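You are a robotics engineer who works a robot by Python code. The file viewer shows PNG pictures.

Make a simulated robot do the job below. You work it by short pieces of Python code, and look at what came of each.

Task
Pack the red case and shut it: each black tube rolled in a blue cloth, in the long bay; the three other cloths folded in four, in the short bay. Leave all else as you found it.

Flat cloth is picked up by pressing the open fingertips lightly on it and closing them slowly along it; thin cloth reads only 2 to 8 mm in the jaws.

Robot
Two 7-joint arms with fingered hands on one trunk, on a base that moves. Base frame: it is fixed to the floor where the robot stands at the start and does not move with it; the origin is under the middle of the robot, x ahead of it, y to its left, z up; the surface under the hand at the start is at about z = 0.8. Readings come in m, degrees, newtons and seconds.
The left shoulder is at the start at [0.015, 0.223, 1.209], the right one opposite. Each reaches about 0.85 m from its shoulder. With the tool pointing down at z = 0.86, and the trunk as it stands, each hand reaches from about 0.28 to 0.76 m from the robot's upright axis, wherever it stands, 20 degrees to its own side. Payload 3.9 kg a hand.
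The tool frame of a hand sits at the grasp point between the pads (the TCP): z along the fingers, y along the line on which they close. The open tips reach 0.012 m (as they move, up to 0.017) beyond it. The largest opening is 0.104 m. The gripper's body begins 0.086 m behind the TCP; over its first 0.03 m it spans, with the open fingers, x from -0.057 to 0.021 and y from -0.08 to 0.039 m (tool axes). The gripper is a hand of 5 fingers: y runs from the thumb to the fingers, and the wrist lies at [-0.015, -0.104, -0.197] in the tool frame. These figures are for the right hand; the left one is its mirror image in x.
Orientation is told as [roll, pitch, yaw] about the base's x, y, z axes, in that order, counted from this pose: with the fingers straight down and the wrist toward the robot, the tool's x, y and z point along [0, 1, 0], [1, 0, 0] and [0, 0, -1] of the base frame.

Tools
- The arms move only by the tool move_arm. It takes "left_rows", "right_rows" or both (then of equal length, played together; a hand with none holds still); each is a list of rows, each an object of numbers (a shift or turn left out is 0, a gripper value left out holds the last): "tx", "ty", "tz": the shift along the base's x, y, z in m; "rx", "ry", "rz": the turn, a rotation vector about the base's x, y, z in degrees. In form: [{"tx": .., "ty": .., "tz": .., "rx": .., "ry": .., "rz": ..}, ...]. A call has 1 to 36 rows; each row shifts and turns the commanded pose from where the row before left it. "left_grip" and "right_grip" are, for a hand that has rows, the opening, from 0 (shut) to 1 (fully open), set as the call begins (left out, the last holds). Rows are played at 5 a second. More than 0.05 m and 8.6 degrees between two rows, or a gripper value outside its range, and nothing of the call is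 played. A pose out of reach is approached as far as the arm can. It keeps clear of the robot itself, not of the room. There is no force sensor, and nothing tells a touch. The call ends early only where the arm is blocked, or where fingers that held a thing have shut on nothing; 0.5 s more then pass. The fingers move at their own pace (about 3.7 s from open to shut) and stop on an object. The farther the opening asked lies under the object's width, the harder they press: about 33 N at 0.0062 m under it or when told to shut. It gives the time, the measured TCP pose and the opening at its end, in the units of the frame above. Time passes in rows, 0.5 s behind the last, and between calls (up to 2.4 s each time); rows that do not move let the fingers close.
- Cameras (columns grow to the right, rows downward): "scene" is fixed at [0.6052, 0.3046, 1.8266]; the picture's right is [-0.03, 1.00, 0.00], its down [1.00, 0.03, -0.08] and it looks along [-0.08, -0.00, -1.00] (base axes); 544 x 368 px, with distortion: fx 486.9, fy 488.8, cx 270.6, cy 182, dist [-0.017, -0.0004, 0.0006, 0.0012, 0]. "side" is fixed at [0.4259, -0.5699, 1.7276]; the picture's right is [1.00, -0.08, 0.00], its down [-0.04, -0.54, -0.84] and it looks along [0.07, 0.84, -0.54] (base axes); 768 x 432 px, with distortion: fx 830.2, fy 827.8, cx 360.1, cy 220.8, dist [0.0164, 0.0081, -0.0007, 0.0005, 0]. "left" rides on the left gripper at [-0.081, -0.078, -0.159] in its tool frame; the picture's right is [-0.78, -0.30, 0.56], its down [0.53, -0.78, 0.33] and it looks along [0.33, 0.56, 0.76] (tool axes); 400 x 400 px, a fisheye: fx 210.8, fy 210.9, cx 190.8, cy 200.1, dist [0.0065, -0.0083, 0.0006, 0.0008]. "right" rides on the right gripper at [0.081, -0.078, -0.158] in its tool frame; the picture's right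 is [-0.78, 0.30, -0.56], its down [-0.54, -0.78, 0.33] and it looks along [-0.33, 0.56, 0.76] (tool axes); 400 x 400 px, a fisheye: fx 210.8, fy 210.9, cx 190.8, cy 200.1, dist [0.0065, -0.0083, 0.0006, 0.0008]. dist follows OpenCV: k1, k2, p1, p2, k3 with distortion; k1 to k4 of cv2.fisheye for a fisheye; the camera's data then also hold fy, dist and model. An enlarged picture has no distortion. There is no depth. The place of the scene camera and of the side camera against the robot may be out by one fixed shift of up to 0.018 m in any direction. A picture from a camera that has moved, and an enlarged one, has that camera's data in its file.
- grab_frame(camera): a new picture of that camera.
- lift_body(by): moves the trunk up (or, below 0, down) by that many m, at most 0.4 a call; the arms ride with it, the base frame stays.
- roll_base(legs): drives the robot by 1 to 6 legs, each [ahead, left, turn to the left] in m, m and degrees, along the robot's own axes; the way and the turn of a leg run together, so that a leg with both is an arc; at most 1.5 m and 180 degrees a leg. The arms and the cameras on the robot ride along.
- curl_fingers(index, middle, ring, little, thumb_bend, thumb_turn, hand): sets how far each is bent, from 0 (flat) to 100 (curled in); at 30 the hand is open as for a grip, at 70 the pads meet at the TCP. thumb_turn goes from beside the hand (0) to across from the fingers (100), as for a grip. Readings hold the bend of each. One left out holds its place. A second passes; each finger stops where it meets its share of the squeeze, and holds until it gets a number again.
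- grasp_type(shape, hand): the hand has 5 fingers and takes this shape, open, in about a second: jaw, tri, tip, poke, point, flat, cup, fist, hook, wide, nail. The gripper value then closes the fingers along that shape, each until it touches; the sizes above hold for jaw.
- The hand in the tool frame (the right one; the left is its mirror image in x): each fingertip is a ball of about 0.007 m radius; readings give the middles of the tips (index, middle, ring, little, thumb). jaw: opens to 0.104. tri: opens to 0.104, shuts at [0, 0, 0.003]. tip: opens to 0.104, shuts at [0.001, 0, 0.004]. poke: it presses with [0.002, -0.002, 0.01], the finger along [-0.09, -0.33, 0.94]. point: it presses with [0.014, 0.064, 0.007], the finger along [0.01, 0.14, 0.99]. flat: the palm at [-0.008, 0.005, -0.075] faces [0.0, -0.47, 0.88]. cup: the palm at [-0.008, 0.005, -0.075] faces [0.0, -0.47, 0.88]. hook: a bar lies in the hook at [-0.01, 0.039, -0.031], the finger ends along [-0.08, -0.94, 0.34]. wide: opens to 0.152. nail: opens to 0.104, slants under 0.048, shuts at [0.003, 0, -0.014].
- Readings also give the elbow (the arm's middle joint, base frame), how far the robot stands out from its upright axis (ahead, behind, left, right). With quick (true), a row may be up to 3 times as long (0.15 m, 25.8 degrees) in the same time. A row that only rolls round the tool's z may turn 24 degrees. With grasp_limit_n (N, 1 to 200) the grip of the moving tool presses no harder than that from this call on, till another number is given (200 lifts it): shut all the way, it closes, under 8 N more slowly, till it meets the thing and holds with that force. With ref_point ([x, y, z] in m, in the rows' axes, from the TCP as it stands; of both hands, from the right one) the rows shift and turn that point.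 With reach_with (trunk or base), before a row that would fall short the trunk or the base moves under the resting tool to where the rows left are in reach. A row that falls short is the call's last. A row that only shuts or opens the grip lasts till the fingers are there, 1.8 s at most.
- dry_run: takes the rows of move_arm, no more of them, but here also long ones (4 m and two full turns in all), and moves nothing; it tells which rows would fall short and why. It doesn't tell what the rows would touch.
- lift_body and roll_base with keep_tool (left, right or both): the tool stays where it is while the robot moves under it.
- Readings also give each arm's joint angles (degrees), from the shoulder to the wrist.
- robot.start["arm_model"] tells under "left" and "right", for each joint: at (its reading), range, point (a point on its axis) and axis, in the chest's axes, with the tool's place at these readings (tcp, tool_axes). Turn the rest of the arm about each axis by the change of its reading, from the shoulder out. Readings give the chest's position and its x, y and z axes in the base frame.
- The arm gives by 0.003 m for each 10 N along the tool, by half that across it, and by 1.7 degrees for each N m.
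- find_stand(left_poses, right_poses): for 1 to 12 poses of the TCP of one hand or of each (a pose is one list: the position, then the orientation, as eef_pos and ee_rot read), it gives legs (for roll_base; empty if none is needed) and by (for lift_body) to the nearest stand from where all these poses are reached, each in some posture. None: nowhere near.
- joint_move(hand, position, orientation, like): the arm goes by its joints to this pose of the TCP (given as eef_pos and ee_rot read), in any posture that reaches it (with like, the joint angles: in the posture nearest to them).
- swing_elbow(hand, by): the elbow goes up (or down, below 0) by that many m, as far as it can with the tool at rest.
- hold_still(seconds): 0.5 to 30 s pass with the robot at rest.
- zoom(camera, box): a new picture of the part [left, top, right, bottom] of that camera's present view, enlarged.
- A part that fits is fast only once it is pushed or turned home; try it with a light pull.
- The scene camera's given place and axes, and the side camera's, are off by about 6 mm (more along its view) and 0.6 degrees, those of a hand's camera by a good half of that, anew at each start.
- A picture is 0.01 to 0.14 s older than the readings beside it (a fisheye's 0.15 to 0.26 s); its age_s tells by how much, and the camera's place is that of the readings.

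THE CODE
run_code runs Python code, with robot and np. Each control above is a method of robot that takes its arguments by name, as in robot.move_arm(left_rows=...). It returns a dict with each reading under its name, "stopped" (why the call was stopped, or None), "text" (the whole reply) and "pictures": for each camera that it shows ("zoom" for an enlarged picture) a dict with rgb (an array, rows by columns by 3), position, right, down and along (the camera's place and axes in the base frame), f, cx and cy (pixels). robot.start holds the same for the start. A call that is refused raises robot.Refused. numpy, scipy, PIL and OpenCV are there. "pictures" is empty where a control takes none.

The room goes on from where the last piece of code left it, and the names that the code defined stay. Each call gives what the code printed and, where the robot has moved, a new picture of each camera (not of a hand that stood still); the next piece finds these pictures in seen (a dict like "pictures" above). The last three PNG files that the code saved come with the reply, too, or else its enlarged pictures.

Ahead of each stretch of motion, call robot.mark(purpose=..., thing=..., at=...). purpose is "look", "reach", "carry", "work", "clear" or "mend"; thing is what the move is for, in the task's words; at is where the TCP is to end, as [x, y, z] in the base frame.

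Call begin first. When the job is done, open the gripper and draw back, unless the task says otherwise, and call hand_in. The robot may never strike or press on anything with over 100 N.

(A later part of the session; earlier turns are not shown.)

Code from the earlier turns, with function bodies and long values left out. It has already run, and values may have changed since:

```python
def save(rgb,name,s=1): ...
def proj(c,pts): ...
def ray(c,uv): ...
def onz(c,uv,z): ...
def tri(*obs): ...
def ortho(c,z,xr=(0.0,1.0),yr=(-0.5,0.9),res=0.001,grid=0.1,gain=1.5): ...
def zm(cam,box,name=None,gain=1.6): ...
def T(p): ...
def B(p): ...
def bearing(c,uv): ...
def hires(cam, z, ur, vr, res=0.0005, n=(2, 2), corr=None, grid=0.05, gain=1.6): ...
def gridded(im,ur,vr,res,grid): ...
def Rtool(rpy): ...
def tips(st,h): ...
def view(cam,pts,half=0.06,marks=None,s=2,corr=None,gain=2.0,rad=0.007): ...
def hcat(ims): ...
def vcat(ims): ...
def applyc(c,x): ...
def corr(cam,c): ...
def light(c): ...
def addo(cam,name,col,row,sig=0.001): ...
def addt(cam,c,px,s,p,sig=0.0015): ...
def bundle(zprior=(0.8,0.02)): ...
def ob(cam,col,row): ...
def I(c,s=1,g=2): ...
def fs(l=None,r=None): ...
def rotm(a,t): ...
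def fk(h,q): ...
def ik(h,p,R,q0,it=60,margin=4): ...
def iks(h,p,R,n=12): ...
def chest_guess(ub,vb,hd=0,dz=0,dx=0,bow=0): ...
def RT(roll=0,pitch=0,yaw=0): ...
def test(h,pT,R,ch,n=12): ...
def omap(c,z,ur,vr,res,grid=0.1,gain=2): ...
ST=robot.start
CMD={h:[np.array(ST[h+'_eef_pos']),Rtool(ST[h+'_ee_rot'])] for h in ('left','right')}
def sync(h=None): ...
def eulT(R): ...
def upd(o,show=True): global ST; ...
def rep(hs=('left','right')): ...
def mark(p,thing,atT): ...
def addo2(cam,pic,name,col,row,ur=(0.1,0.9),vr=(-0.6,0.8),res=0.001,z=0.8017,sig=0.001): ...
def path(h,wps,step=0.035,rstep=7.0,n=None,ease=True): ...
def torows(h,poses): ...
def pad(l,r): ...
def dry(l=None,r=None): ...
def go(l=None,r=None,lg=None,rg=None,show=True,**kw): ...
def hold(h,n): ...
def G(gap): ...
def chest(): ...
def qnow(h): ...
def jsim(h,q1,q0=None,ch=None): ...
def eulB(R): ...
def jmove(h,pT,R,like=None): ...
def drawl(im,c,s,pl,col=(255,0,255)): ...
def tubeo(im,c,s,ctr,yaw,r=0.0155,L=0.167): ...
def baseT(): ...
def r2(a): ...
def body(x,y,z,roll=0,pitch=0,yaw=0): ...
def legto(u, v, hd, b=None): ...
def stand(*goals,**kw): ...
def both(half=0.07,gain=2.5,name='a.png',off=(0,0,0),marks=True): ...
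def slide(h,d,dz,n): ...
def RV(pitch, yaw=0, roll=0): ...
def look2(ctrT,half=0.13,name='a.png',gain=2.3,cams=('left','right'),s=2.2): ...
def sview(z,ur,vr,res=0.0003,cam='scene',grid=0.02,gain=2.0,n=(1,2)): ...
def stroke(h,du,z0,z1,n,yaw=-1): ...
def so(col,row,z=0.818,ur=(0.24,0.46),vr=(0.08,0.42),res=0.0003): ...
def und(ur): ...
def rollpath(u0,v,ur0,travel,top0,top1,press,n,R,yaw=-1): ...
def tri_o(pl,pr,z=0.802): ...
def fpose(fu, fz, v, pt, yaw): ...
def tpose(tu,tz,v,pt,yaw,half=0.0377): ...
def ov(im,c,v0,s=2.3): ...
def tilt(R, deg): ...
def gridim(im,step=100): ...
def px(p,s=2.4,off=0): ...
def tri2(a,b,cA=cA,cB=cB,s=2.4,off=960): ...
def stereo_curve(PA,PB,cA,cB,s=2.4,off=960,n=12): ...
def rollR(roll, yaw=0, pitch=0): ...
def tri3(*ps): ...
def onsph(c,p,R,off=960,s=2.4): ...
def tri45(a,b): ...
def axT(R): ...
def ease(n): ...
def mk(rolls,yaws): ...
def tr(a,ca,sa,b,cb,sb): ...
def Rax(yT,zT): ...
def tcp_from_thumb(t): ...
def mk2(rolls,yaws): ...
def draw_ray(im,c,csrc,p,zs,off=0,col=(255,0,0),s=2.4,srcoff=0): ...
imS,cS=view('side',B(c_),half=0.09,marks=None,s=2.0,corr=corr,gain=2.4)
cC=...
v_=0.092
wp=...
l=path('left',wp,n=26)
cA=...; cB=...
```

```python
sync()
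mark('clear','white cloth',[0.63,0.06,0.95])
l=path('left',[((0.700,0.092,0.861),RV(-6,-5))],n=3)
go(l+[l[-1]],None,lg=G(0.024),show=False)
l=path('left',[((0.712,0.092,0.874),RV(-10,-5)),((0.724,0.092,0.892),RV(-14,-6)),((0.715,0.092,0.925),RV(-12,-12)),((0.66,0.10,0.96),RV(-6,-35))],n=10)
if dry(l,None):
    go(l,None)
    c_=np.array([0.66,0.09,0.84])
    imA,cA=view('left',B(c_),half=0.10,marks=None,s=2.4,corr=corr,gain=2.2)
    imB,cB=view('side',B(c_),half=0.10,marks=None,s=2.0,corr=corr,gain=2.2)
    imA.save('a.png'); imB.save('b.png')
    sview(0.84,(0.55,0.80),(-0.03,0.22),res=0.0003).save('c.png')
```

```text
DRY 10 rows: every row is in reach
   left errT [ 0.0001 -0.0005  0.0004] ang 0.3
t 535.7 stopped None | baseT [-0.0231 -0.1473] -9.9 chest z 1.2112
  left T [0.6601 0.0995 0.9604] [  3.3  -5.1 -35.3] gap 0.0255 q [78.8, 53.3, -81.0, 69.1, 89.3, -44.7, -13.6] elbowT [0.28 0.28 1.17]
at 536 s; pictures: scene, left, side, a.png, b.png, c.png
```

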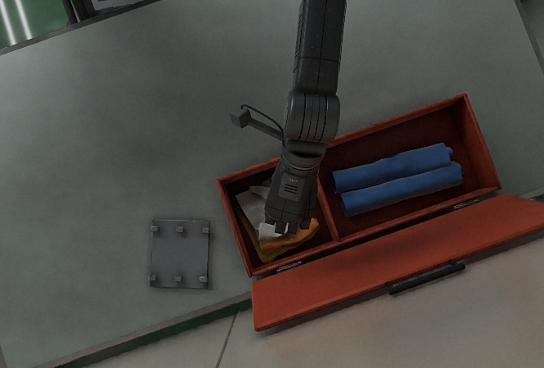

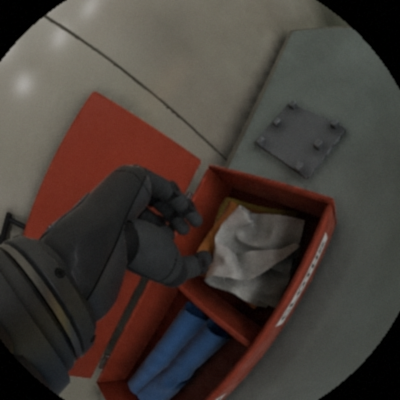

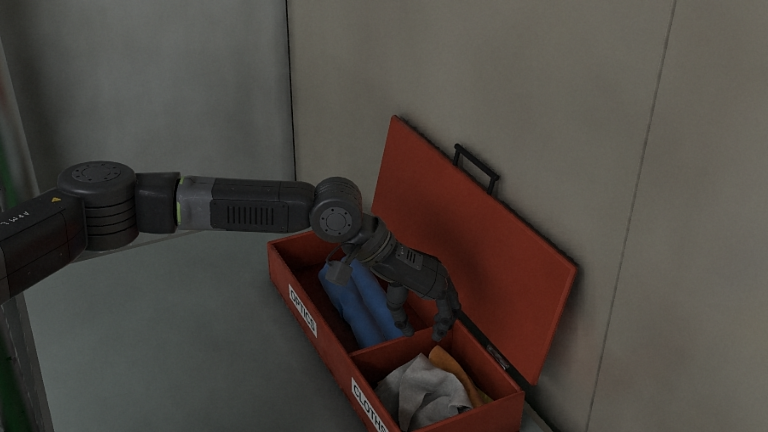

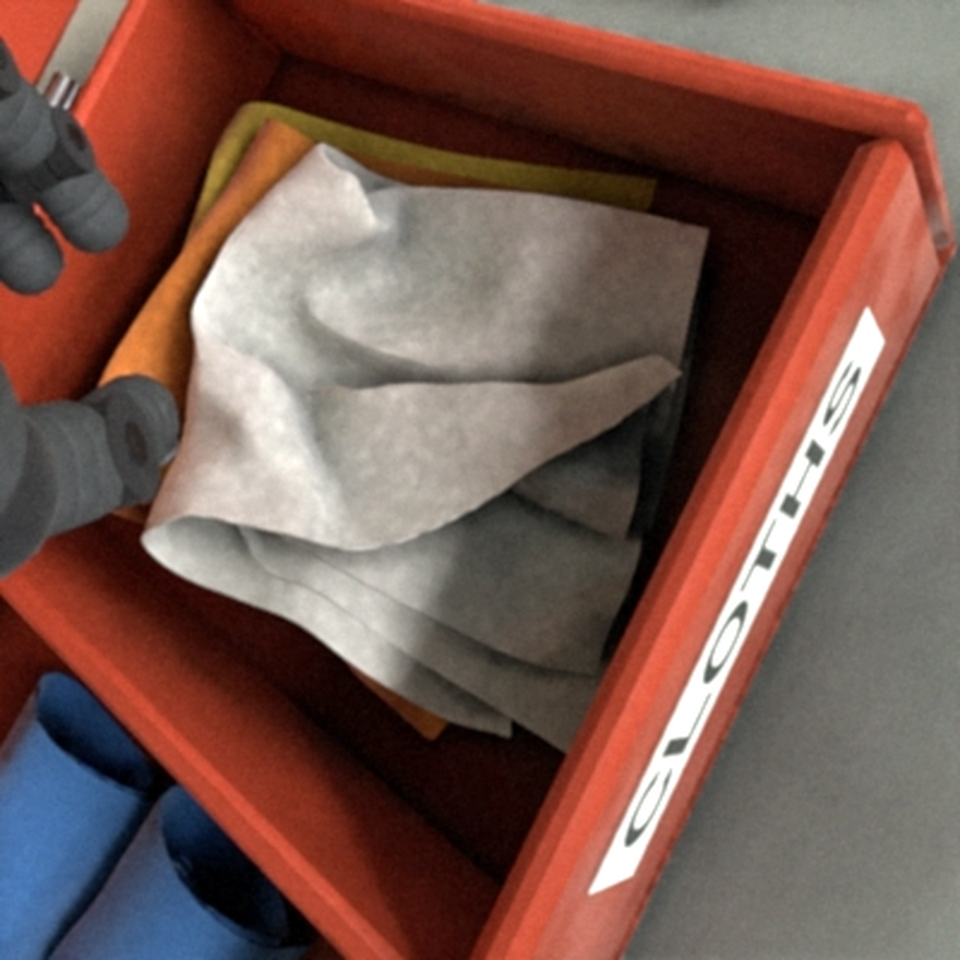

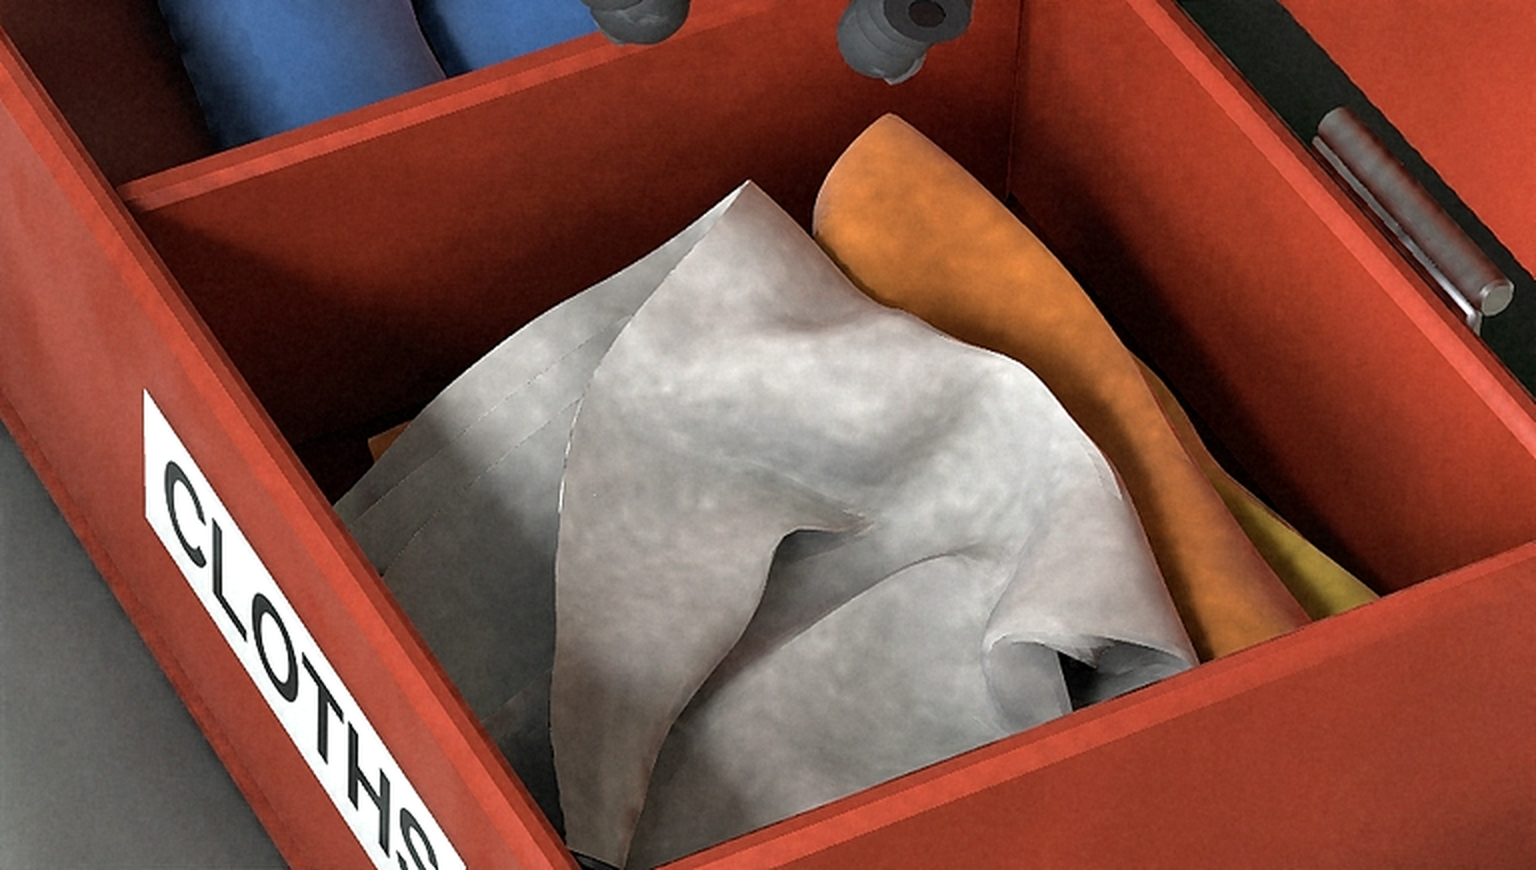

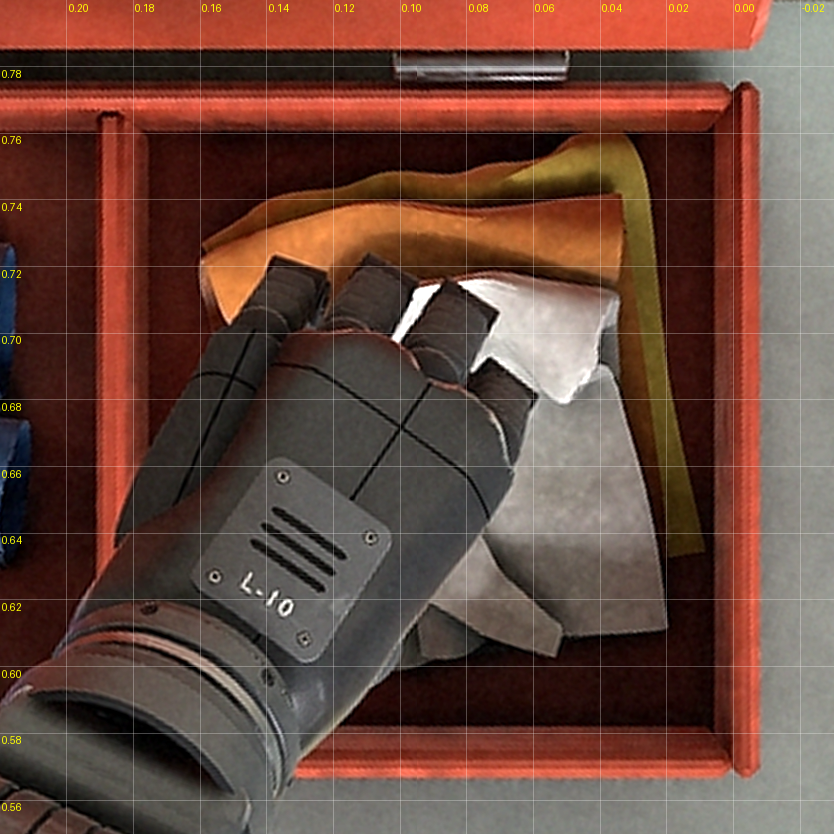

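```python
c_=np.array([0.625,0.075,0.845])
imA,cA=view('left',B(c_),half=0.055,marks=None,s=2.4,corr=corr,gain=2.6)
imB,cB=view('side',B(c_),half=0.055,marks=None,s=2.0,corr=corr,gain=2.6)
imC,cC=view('scene',B(c_),half=0.055,marks=None,s=2.0,corr=corr,gain=2.6)
imA.save('a.png'); imB.save('b.png'); imC.save('c.png')
```

```text
at 536 s; pictures: a.png, b.png, c.png
```

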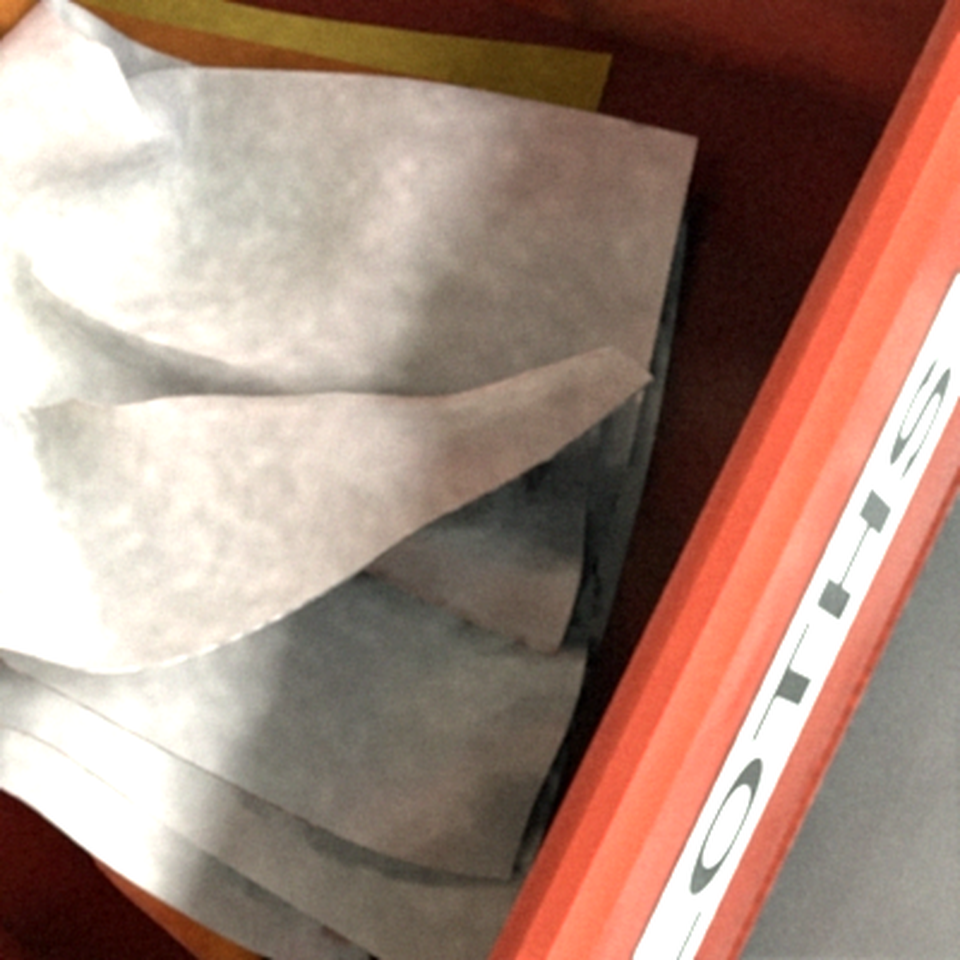

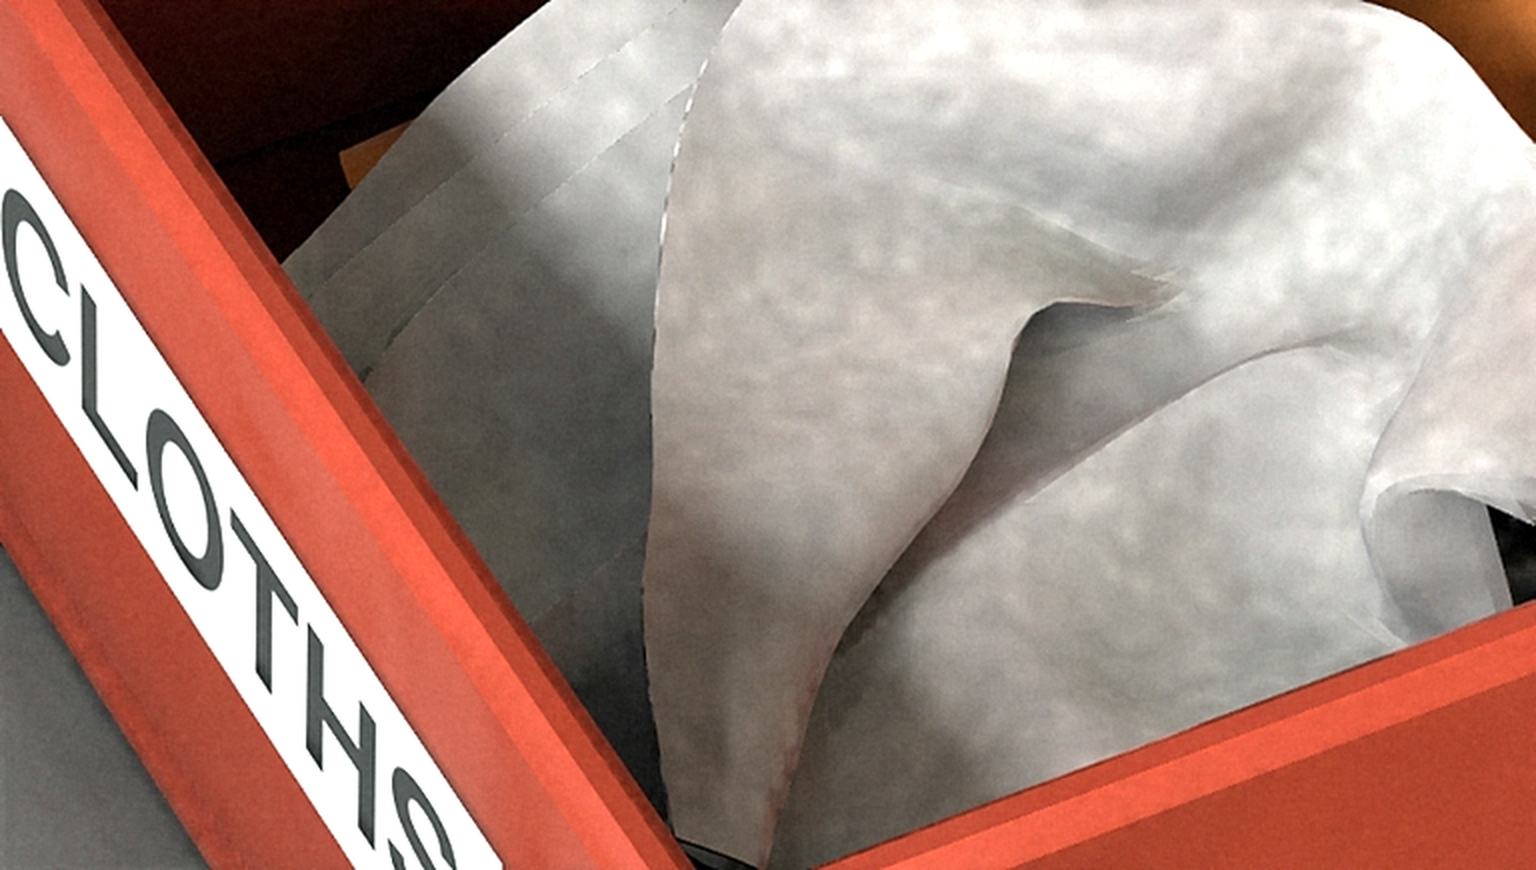

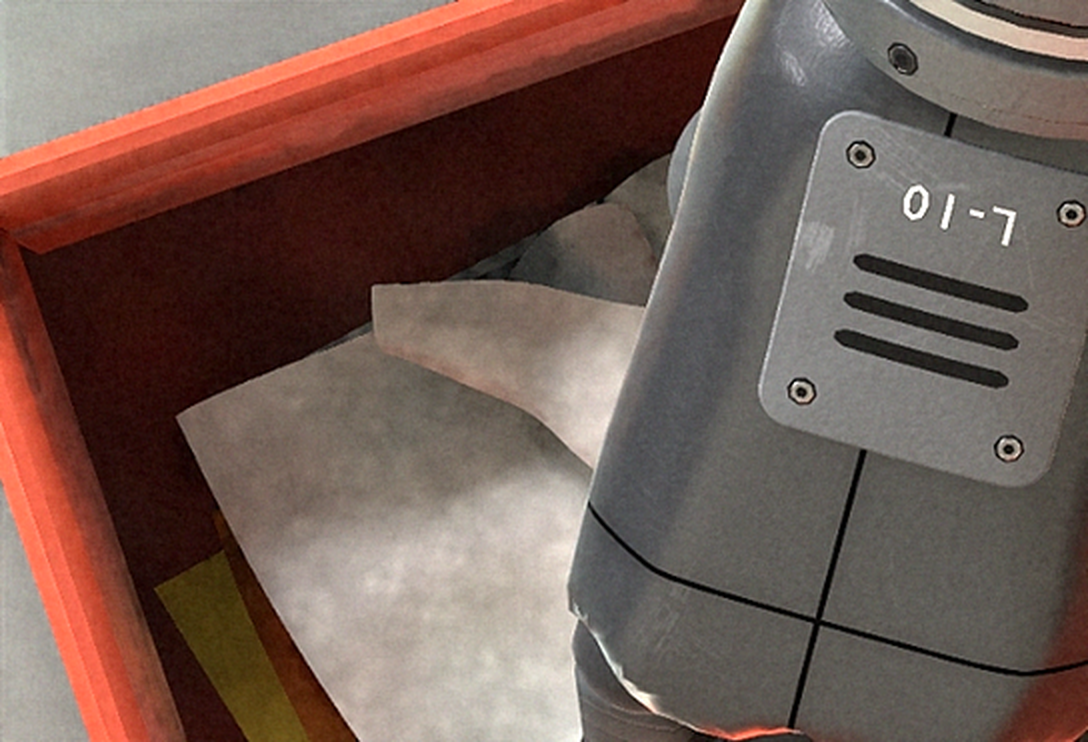

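```python
def sc(PA,ca,sa,PB,cb,sb,n=8):
    return stereo_curve([(a*2.4/sa,b*2.4/sa) for a,b in PA],[(a*2.4/sb,b*2.4/sb) for a,b in PB],ca,cb,2.4,0,n=n)
print('tip',tr((653,378),cA,2.4,(372,287),cC,2.0), tr((653,378),cA,2.4,(673,836),cB,2.0))
print('foldend',tr((612,347),cA,2.4,(376,345),cC,2.0), tr((612,347),cA,2.4,(768,866),cB,2.0))
print('left edge');print(sc([(653,378),(560,450),(480,497),(410,537),(350,577),(260,627),(170,662),(105,673)],cA,2.4,[(673,836),(655,720),(643,600),(652,500),(652,380),(662,240),(682,120),(705,60)],cB,2.0,n=9))
print('right fold');print(sc([(612,347),(530,368),(445,395),(340,392),(180,396),(110,405)],cA,2.4,[(768,866),(795,760),(825,660),(880,580),(955,490),(1000,400),(1020,330),(1050,303)],cB,2.0,n=8))
print('lower Z corner',tr((555,650),cA,2.4,(628,210),cC,2.0))
print('right corner',tr((697,138),cA,2.4,(177,415),cC,2.0))
print('2nd corner',[np.round(T(onz(cA,px((512,877)),z))[0],3) for z in (0.82,0.83,0.84)])
```

```text
tip (array([0.6032, 0.0538, 0.836 ]), [0.0, 0.0]) (array([0.6029, 0.0538, 0.8347]), [0.0006, 0.0006])
foldend (array([0.6112, 0.0514, 0.8292]), [0.0001, 0.0001]) (array([0.6116, 0.0514, 0.8284]), [0.0001, 0.0001])
left edge
[[0.6012 0.0545 0.8436 0.    ]
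 [0.6047 0.0638 0.8457 0.    ]
 [0.6087 0.0729 0.8481 0.    ]
 [0.6142 0.0818 0.8475 0.    ]
 [0.6191 0.091  0.8489 0.    ]
 [0.6243 0.1005 0.849  0.    ]
 [0.6299 0.1098 0.8502 0.    ]
 [0.636  0.1184 0.8529 0.0002]
 [0.6426 0.1255 0.8581 0.    ]]
right fold
[[0.6116 0.0514 0.8284 0.0002]
 [0.6177 0.0582 0.8315 0.    ]
 [0.6242 0.0654 0.8326 0.0002]
 [0.6317 0.071  0.8353 0.0002]
 [0.6405 0.0757 0.8372 0.    ]
 [0.6497 0.0811 0.8384 0.    ]
 [0.6575 0.0865 0.8432 0.0002]
 [0.6666 0.0933 0.8442 0.0006]]
lower Z corner (array([0.6037, 0.0936, 0.8192]), [0.0004, 0.0004])
right corner (array([0.6117, 0.02  , 0.8342]), [0.0001, 0.0001])
2nd corner [array([0.596, 0.123, 0.82 ]), array([0.594, 0.122, 0.83 ]), array([0.592, 0.12 , 0.84 ])]
at 536 s; pictures: none, as the robot has not moved
```

```python
sync()
Rm=rollR(-5,-75,-15); print(np.round(axT(Rm),2))
pm=np.array([0.6155,0.071,0.844])
l=path('left',[((0.622,0.085,0.905),Rm),(pm+[0,0.010,0.02],Rm),(pm+[0,0.008,0],Rm)],n=12)
if dry(l,None):
    mark('mend','white cloth',pm)
    go(l,None,lg=G(0.028))
    print([np.round(T(p),4) for p in tips(ST,'left')])
    imA,cA=view('left',B(pm),half=0.055,marks=None,s=2.4,corr=corr,gain=2.6)
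    imB,cB=view('side',B(pm),half=0.065,marks=None,s=2.0,corr=corr,gain=2.6)
    imA.save('a.png'); imB.save('b.png')
```

```text
[[ 0.96  0.26 -0.09]
 [ 0.27 -0.93  0.26]
 [-0.01 -0.27 -0.96]]
DRY 12 rows: every row is in reach
   left errT [-0.0008  0.0003 -0.0007] ang 0.5
t 538.7 stopped None | baseT [-0.0231 -0.1473] -9.9 chest z 1.2121
  left T [0.6147 0.0793 0.8433] [ -5.4 -14.8 -73.2] gap 0.0286 q [64.7, 33.3, -62.1, 21.4, 124.4, -75.3, -92.1] elbowT [0.31 0.19 1.1 ]
[array([0.6143, 0.058 , 0.8456]), array([0.6315, 0.0614, 0.8438]), array([0.6469, 0.0662, 0.8448]), array([0.6624, 0.0736, 0.8569]), array([0.6084, 0.099 , 0.8355])]
at 539 s; pictures: scene, left, side, a.png, b.png
```

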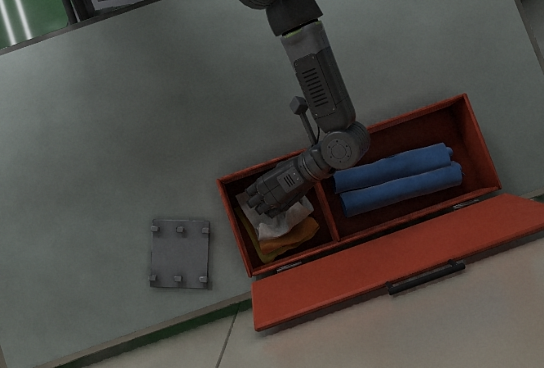

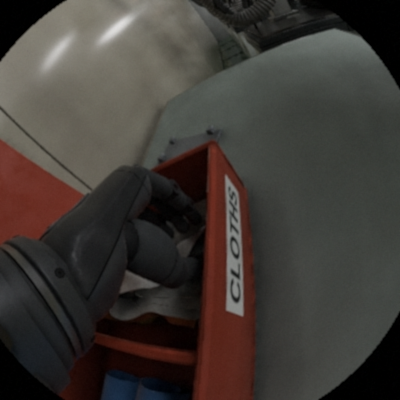

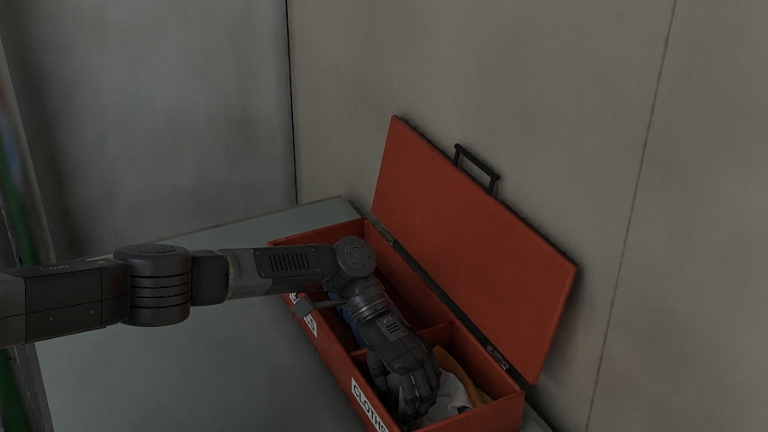

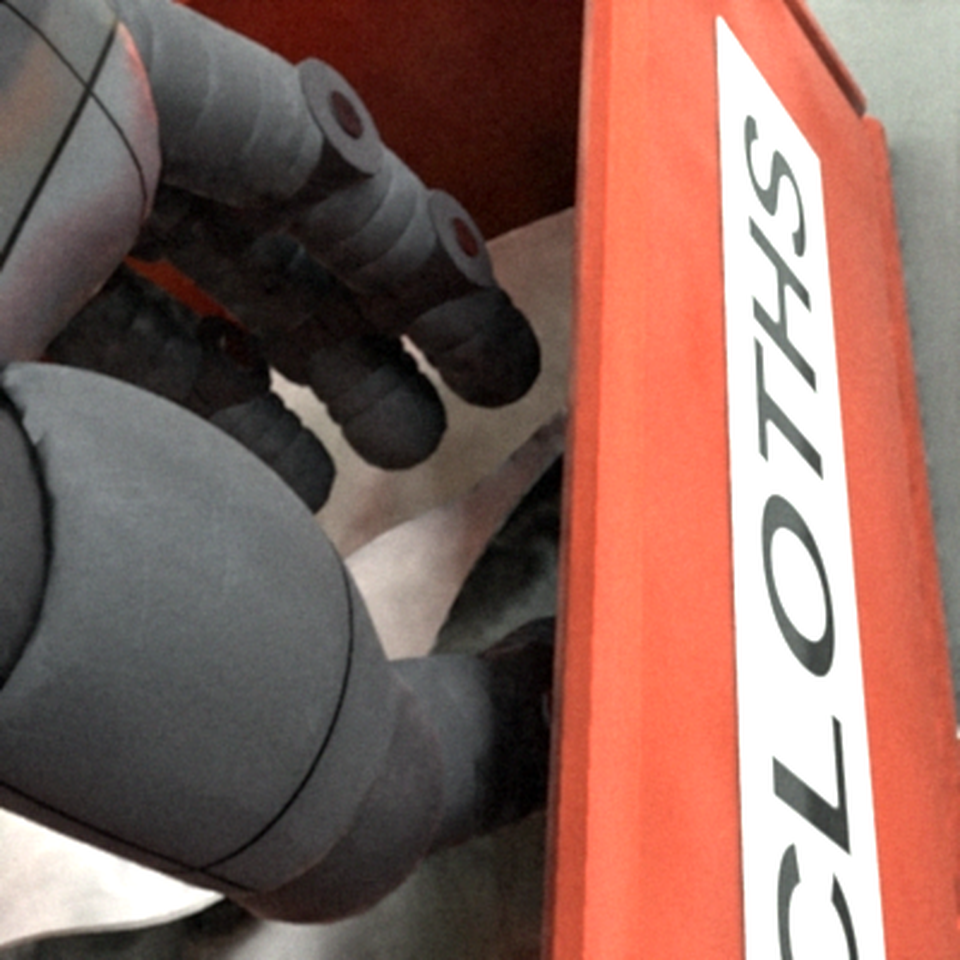

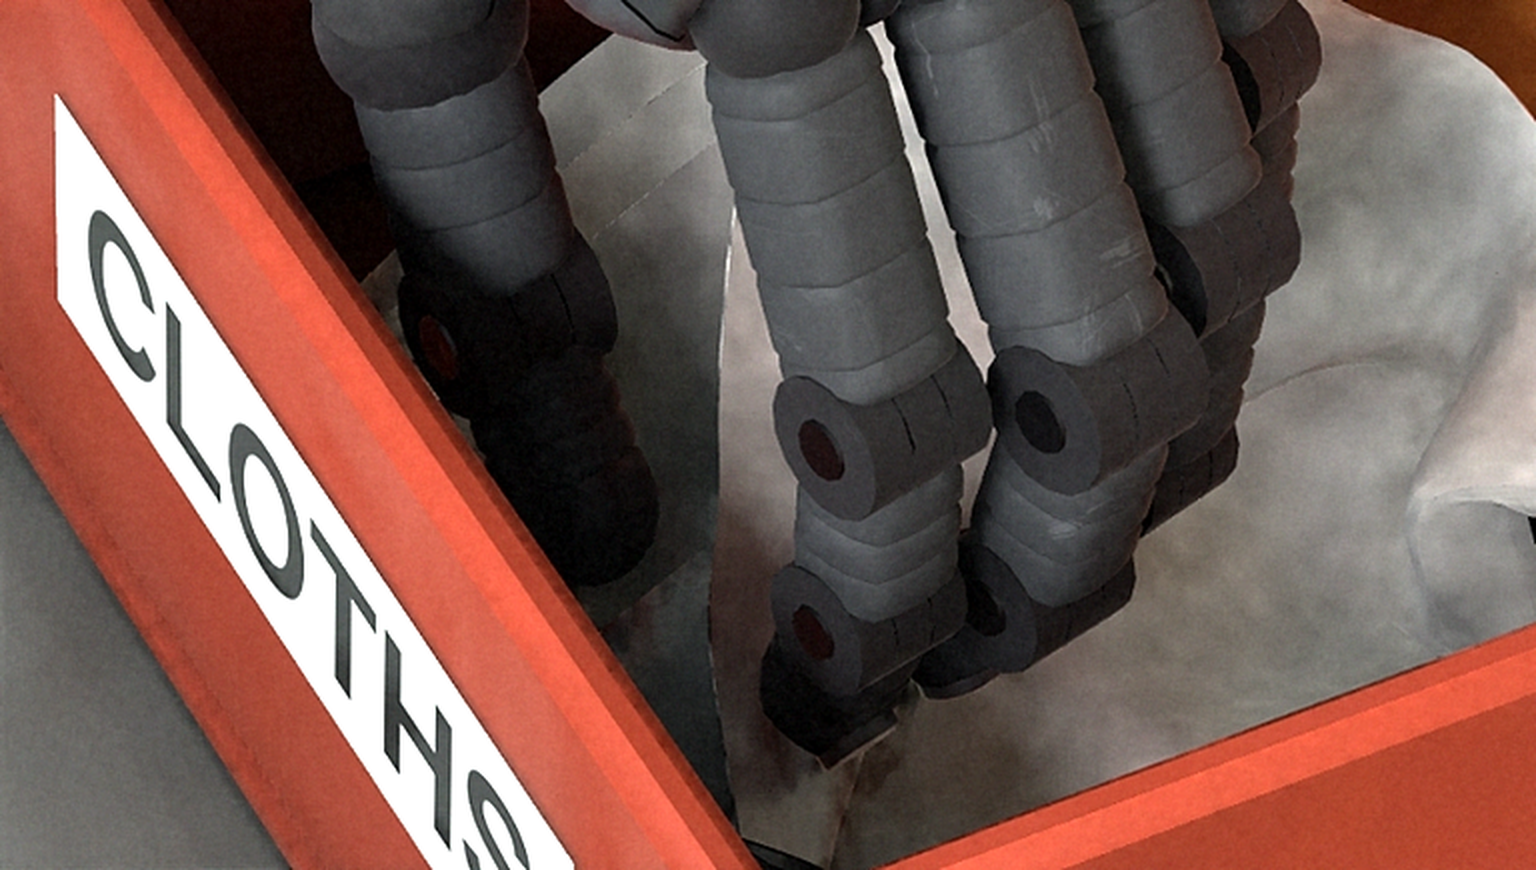

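```python
pm=np.array([0.6175,0.0675,0.8425])
keep=dict(CMD)
l1=path('left',[(pm,Rm)],n=3)
wp=[(pm+[-0.002,0.012,0.008],rollR(-5,-76,-12)),((0.614,0.108,0.853),rollR(-2,-80,-2)),((0.613,0.136,0.847),rollR(0,-84,10))]
lall=path('left',[(pm,Rm)]+wp,n=14)
ok=dry(lall,None)
if not ok:
    wp=[(pm+[-0.002,0.012,0.008],rollR(-4,-75,-12)),((0.614,0.108,0.853),rollR(0,-75,-3)),((0.614,0.134,0.847),rollR(4,-75,8))]
    ok=dry(path('left',[(pm,Rm)]+wp,n=14),None)
if ok:
    go(l1,None,show=False)
    go(hold('left',6),None,lg=0)
    imA,cA=view('left',B(pm),half=0.055,marks=None,s=2.4,corr=corr,gain=2.8)
    imB,cB=view('side',B(pm),half=0.065,marks=None,s=2.0,corr=corr,gain=2.8)
    imA.save('a.png'); imB.save('b.png')
```

```text
DRY 14 rows: every row is in reach
   left errT [ 0.0002  0.0007 -0.0008] ang 0.5
t 542.7 stopped None | baseT [-0.0231 -0.1473] -9.9 chest z 1.2121
  left T [0.6177 0.0682 0.8417] [ -5.4 -14.8 -73.2] gap 0.0 q [64.8, 32.1, -62.0, 21.0, 123.9, -74.6, -91.7] elbowT [0.32 0.18 1.09]
at 543 s; pictures: scene, left, side, a.png, b.png
```

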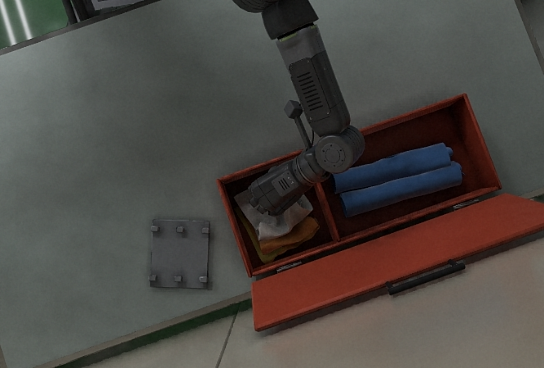

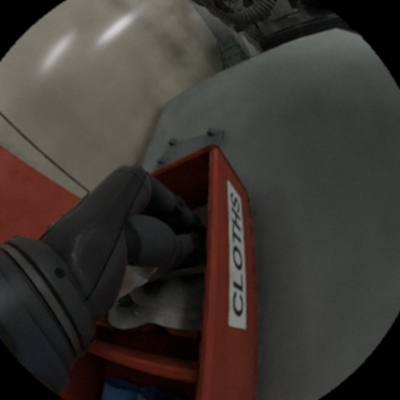

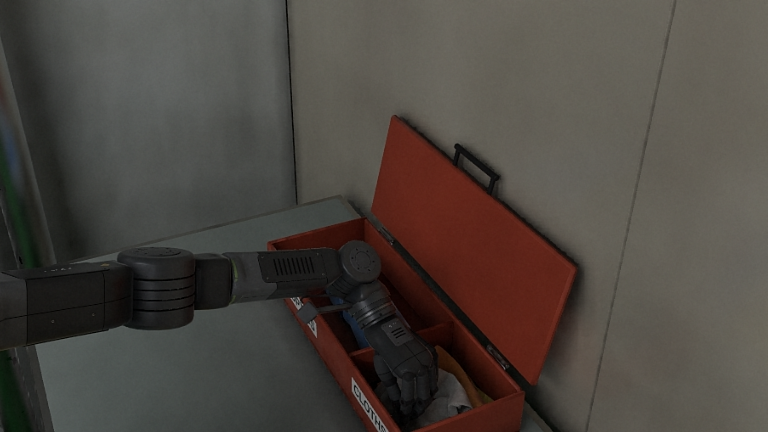

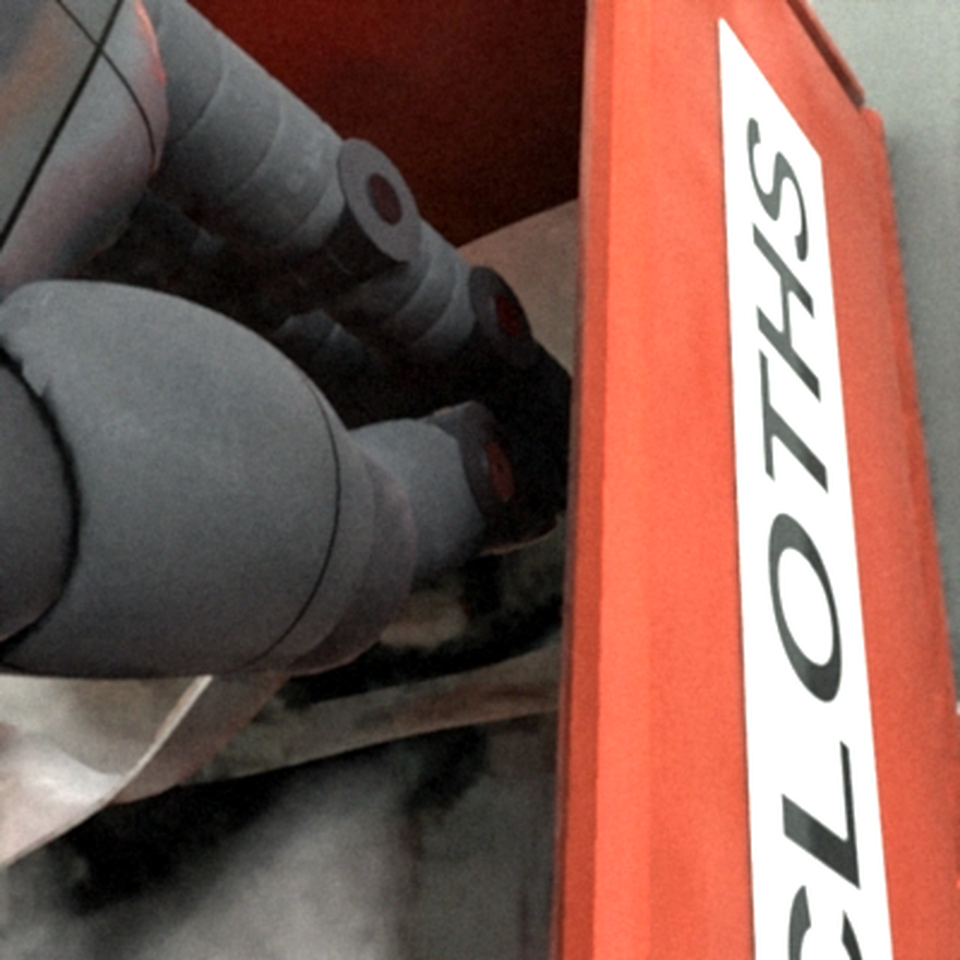

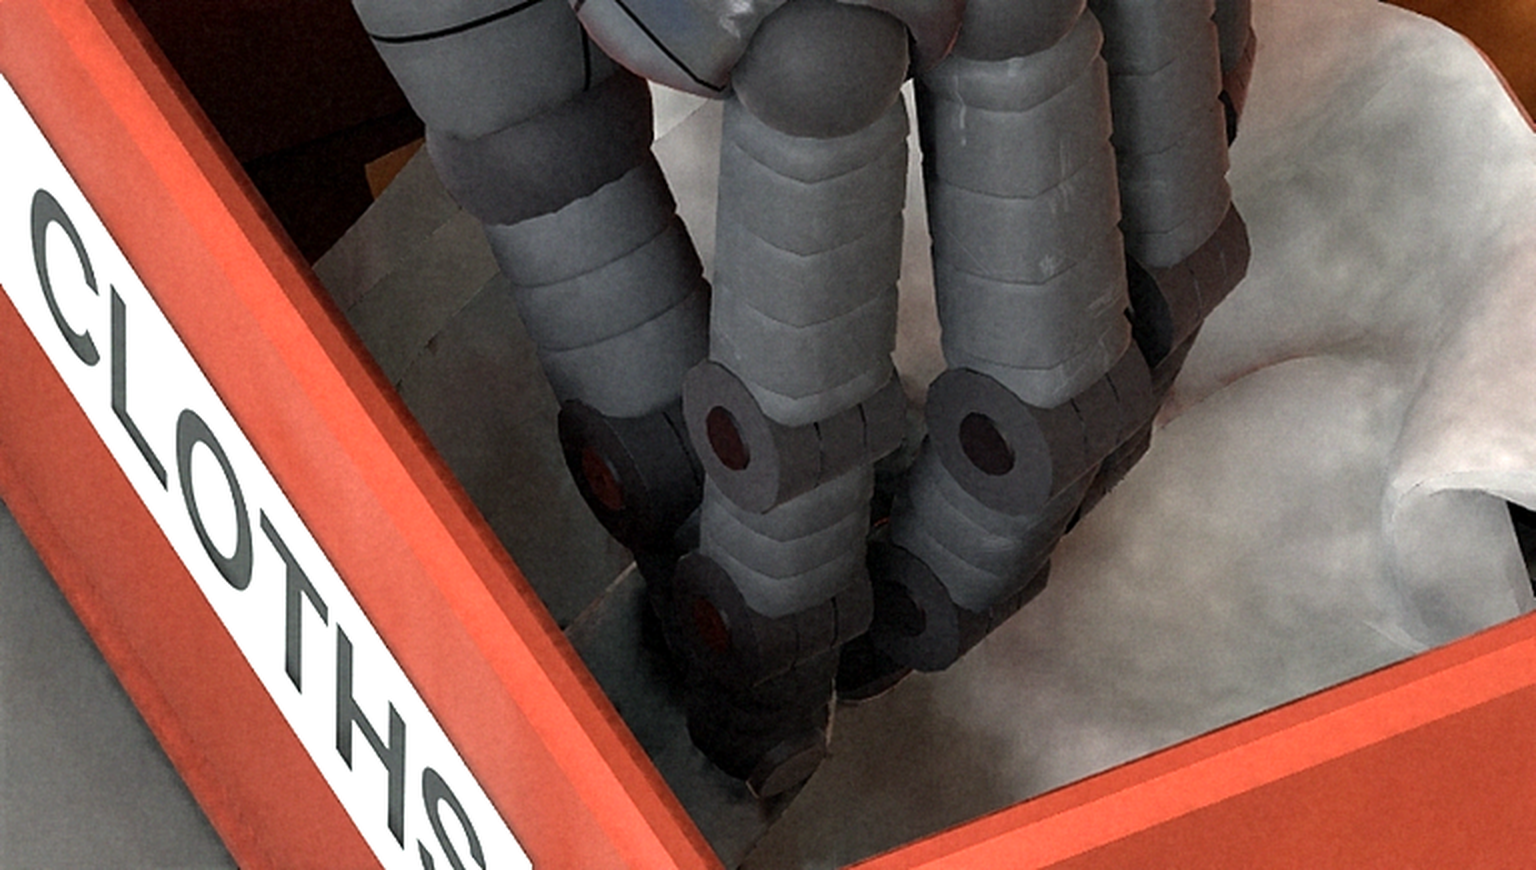

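```python
l=path('left',wp,n=12)
if dry(l,None):
    go(l,None)
    c_=np.array([0.63,0.10,0.84])
    imA,cA=view('left',B(c_),half=0.08,marks=None,s=2.4,corr=corr,gain=2.8)
    imB,cB=view('side',B(c_),half=0.085,marks=None,s=2.0,corr=corr,gain=2.6)
    imA.save('a.png'); imB.save('b.png')
    sview(0.835,(0.55,0.80),(-0.03,0.22),res=0.0003).save('c.png')
```

```text
DRY 12 rows: every row is in reach
   left errT [ 0.0003  0.0014 -0.0003] ang 0.4
t 545.6 stopped None | baseT [-0.0231 -0.1473] -9.9 chest z 1.2118
  left T [0.6133 0.1374 0.8467] [  0.2  10.1 -83.6] gap 0.0 q [73.0, 35.9, -79.3, 29.2, 110.5, -74.5, -88.0] elbowT [0.32 0.2  1.13]
at 546 s; pictures: scene, left, side, a.png, b.png, c.png
```

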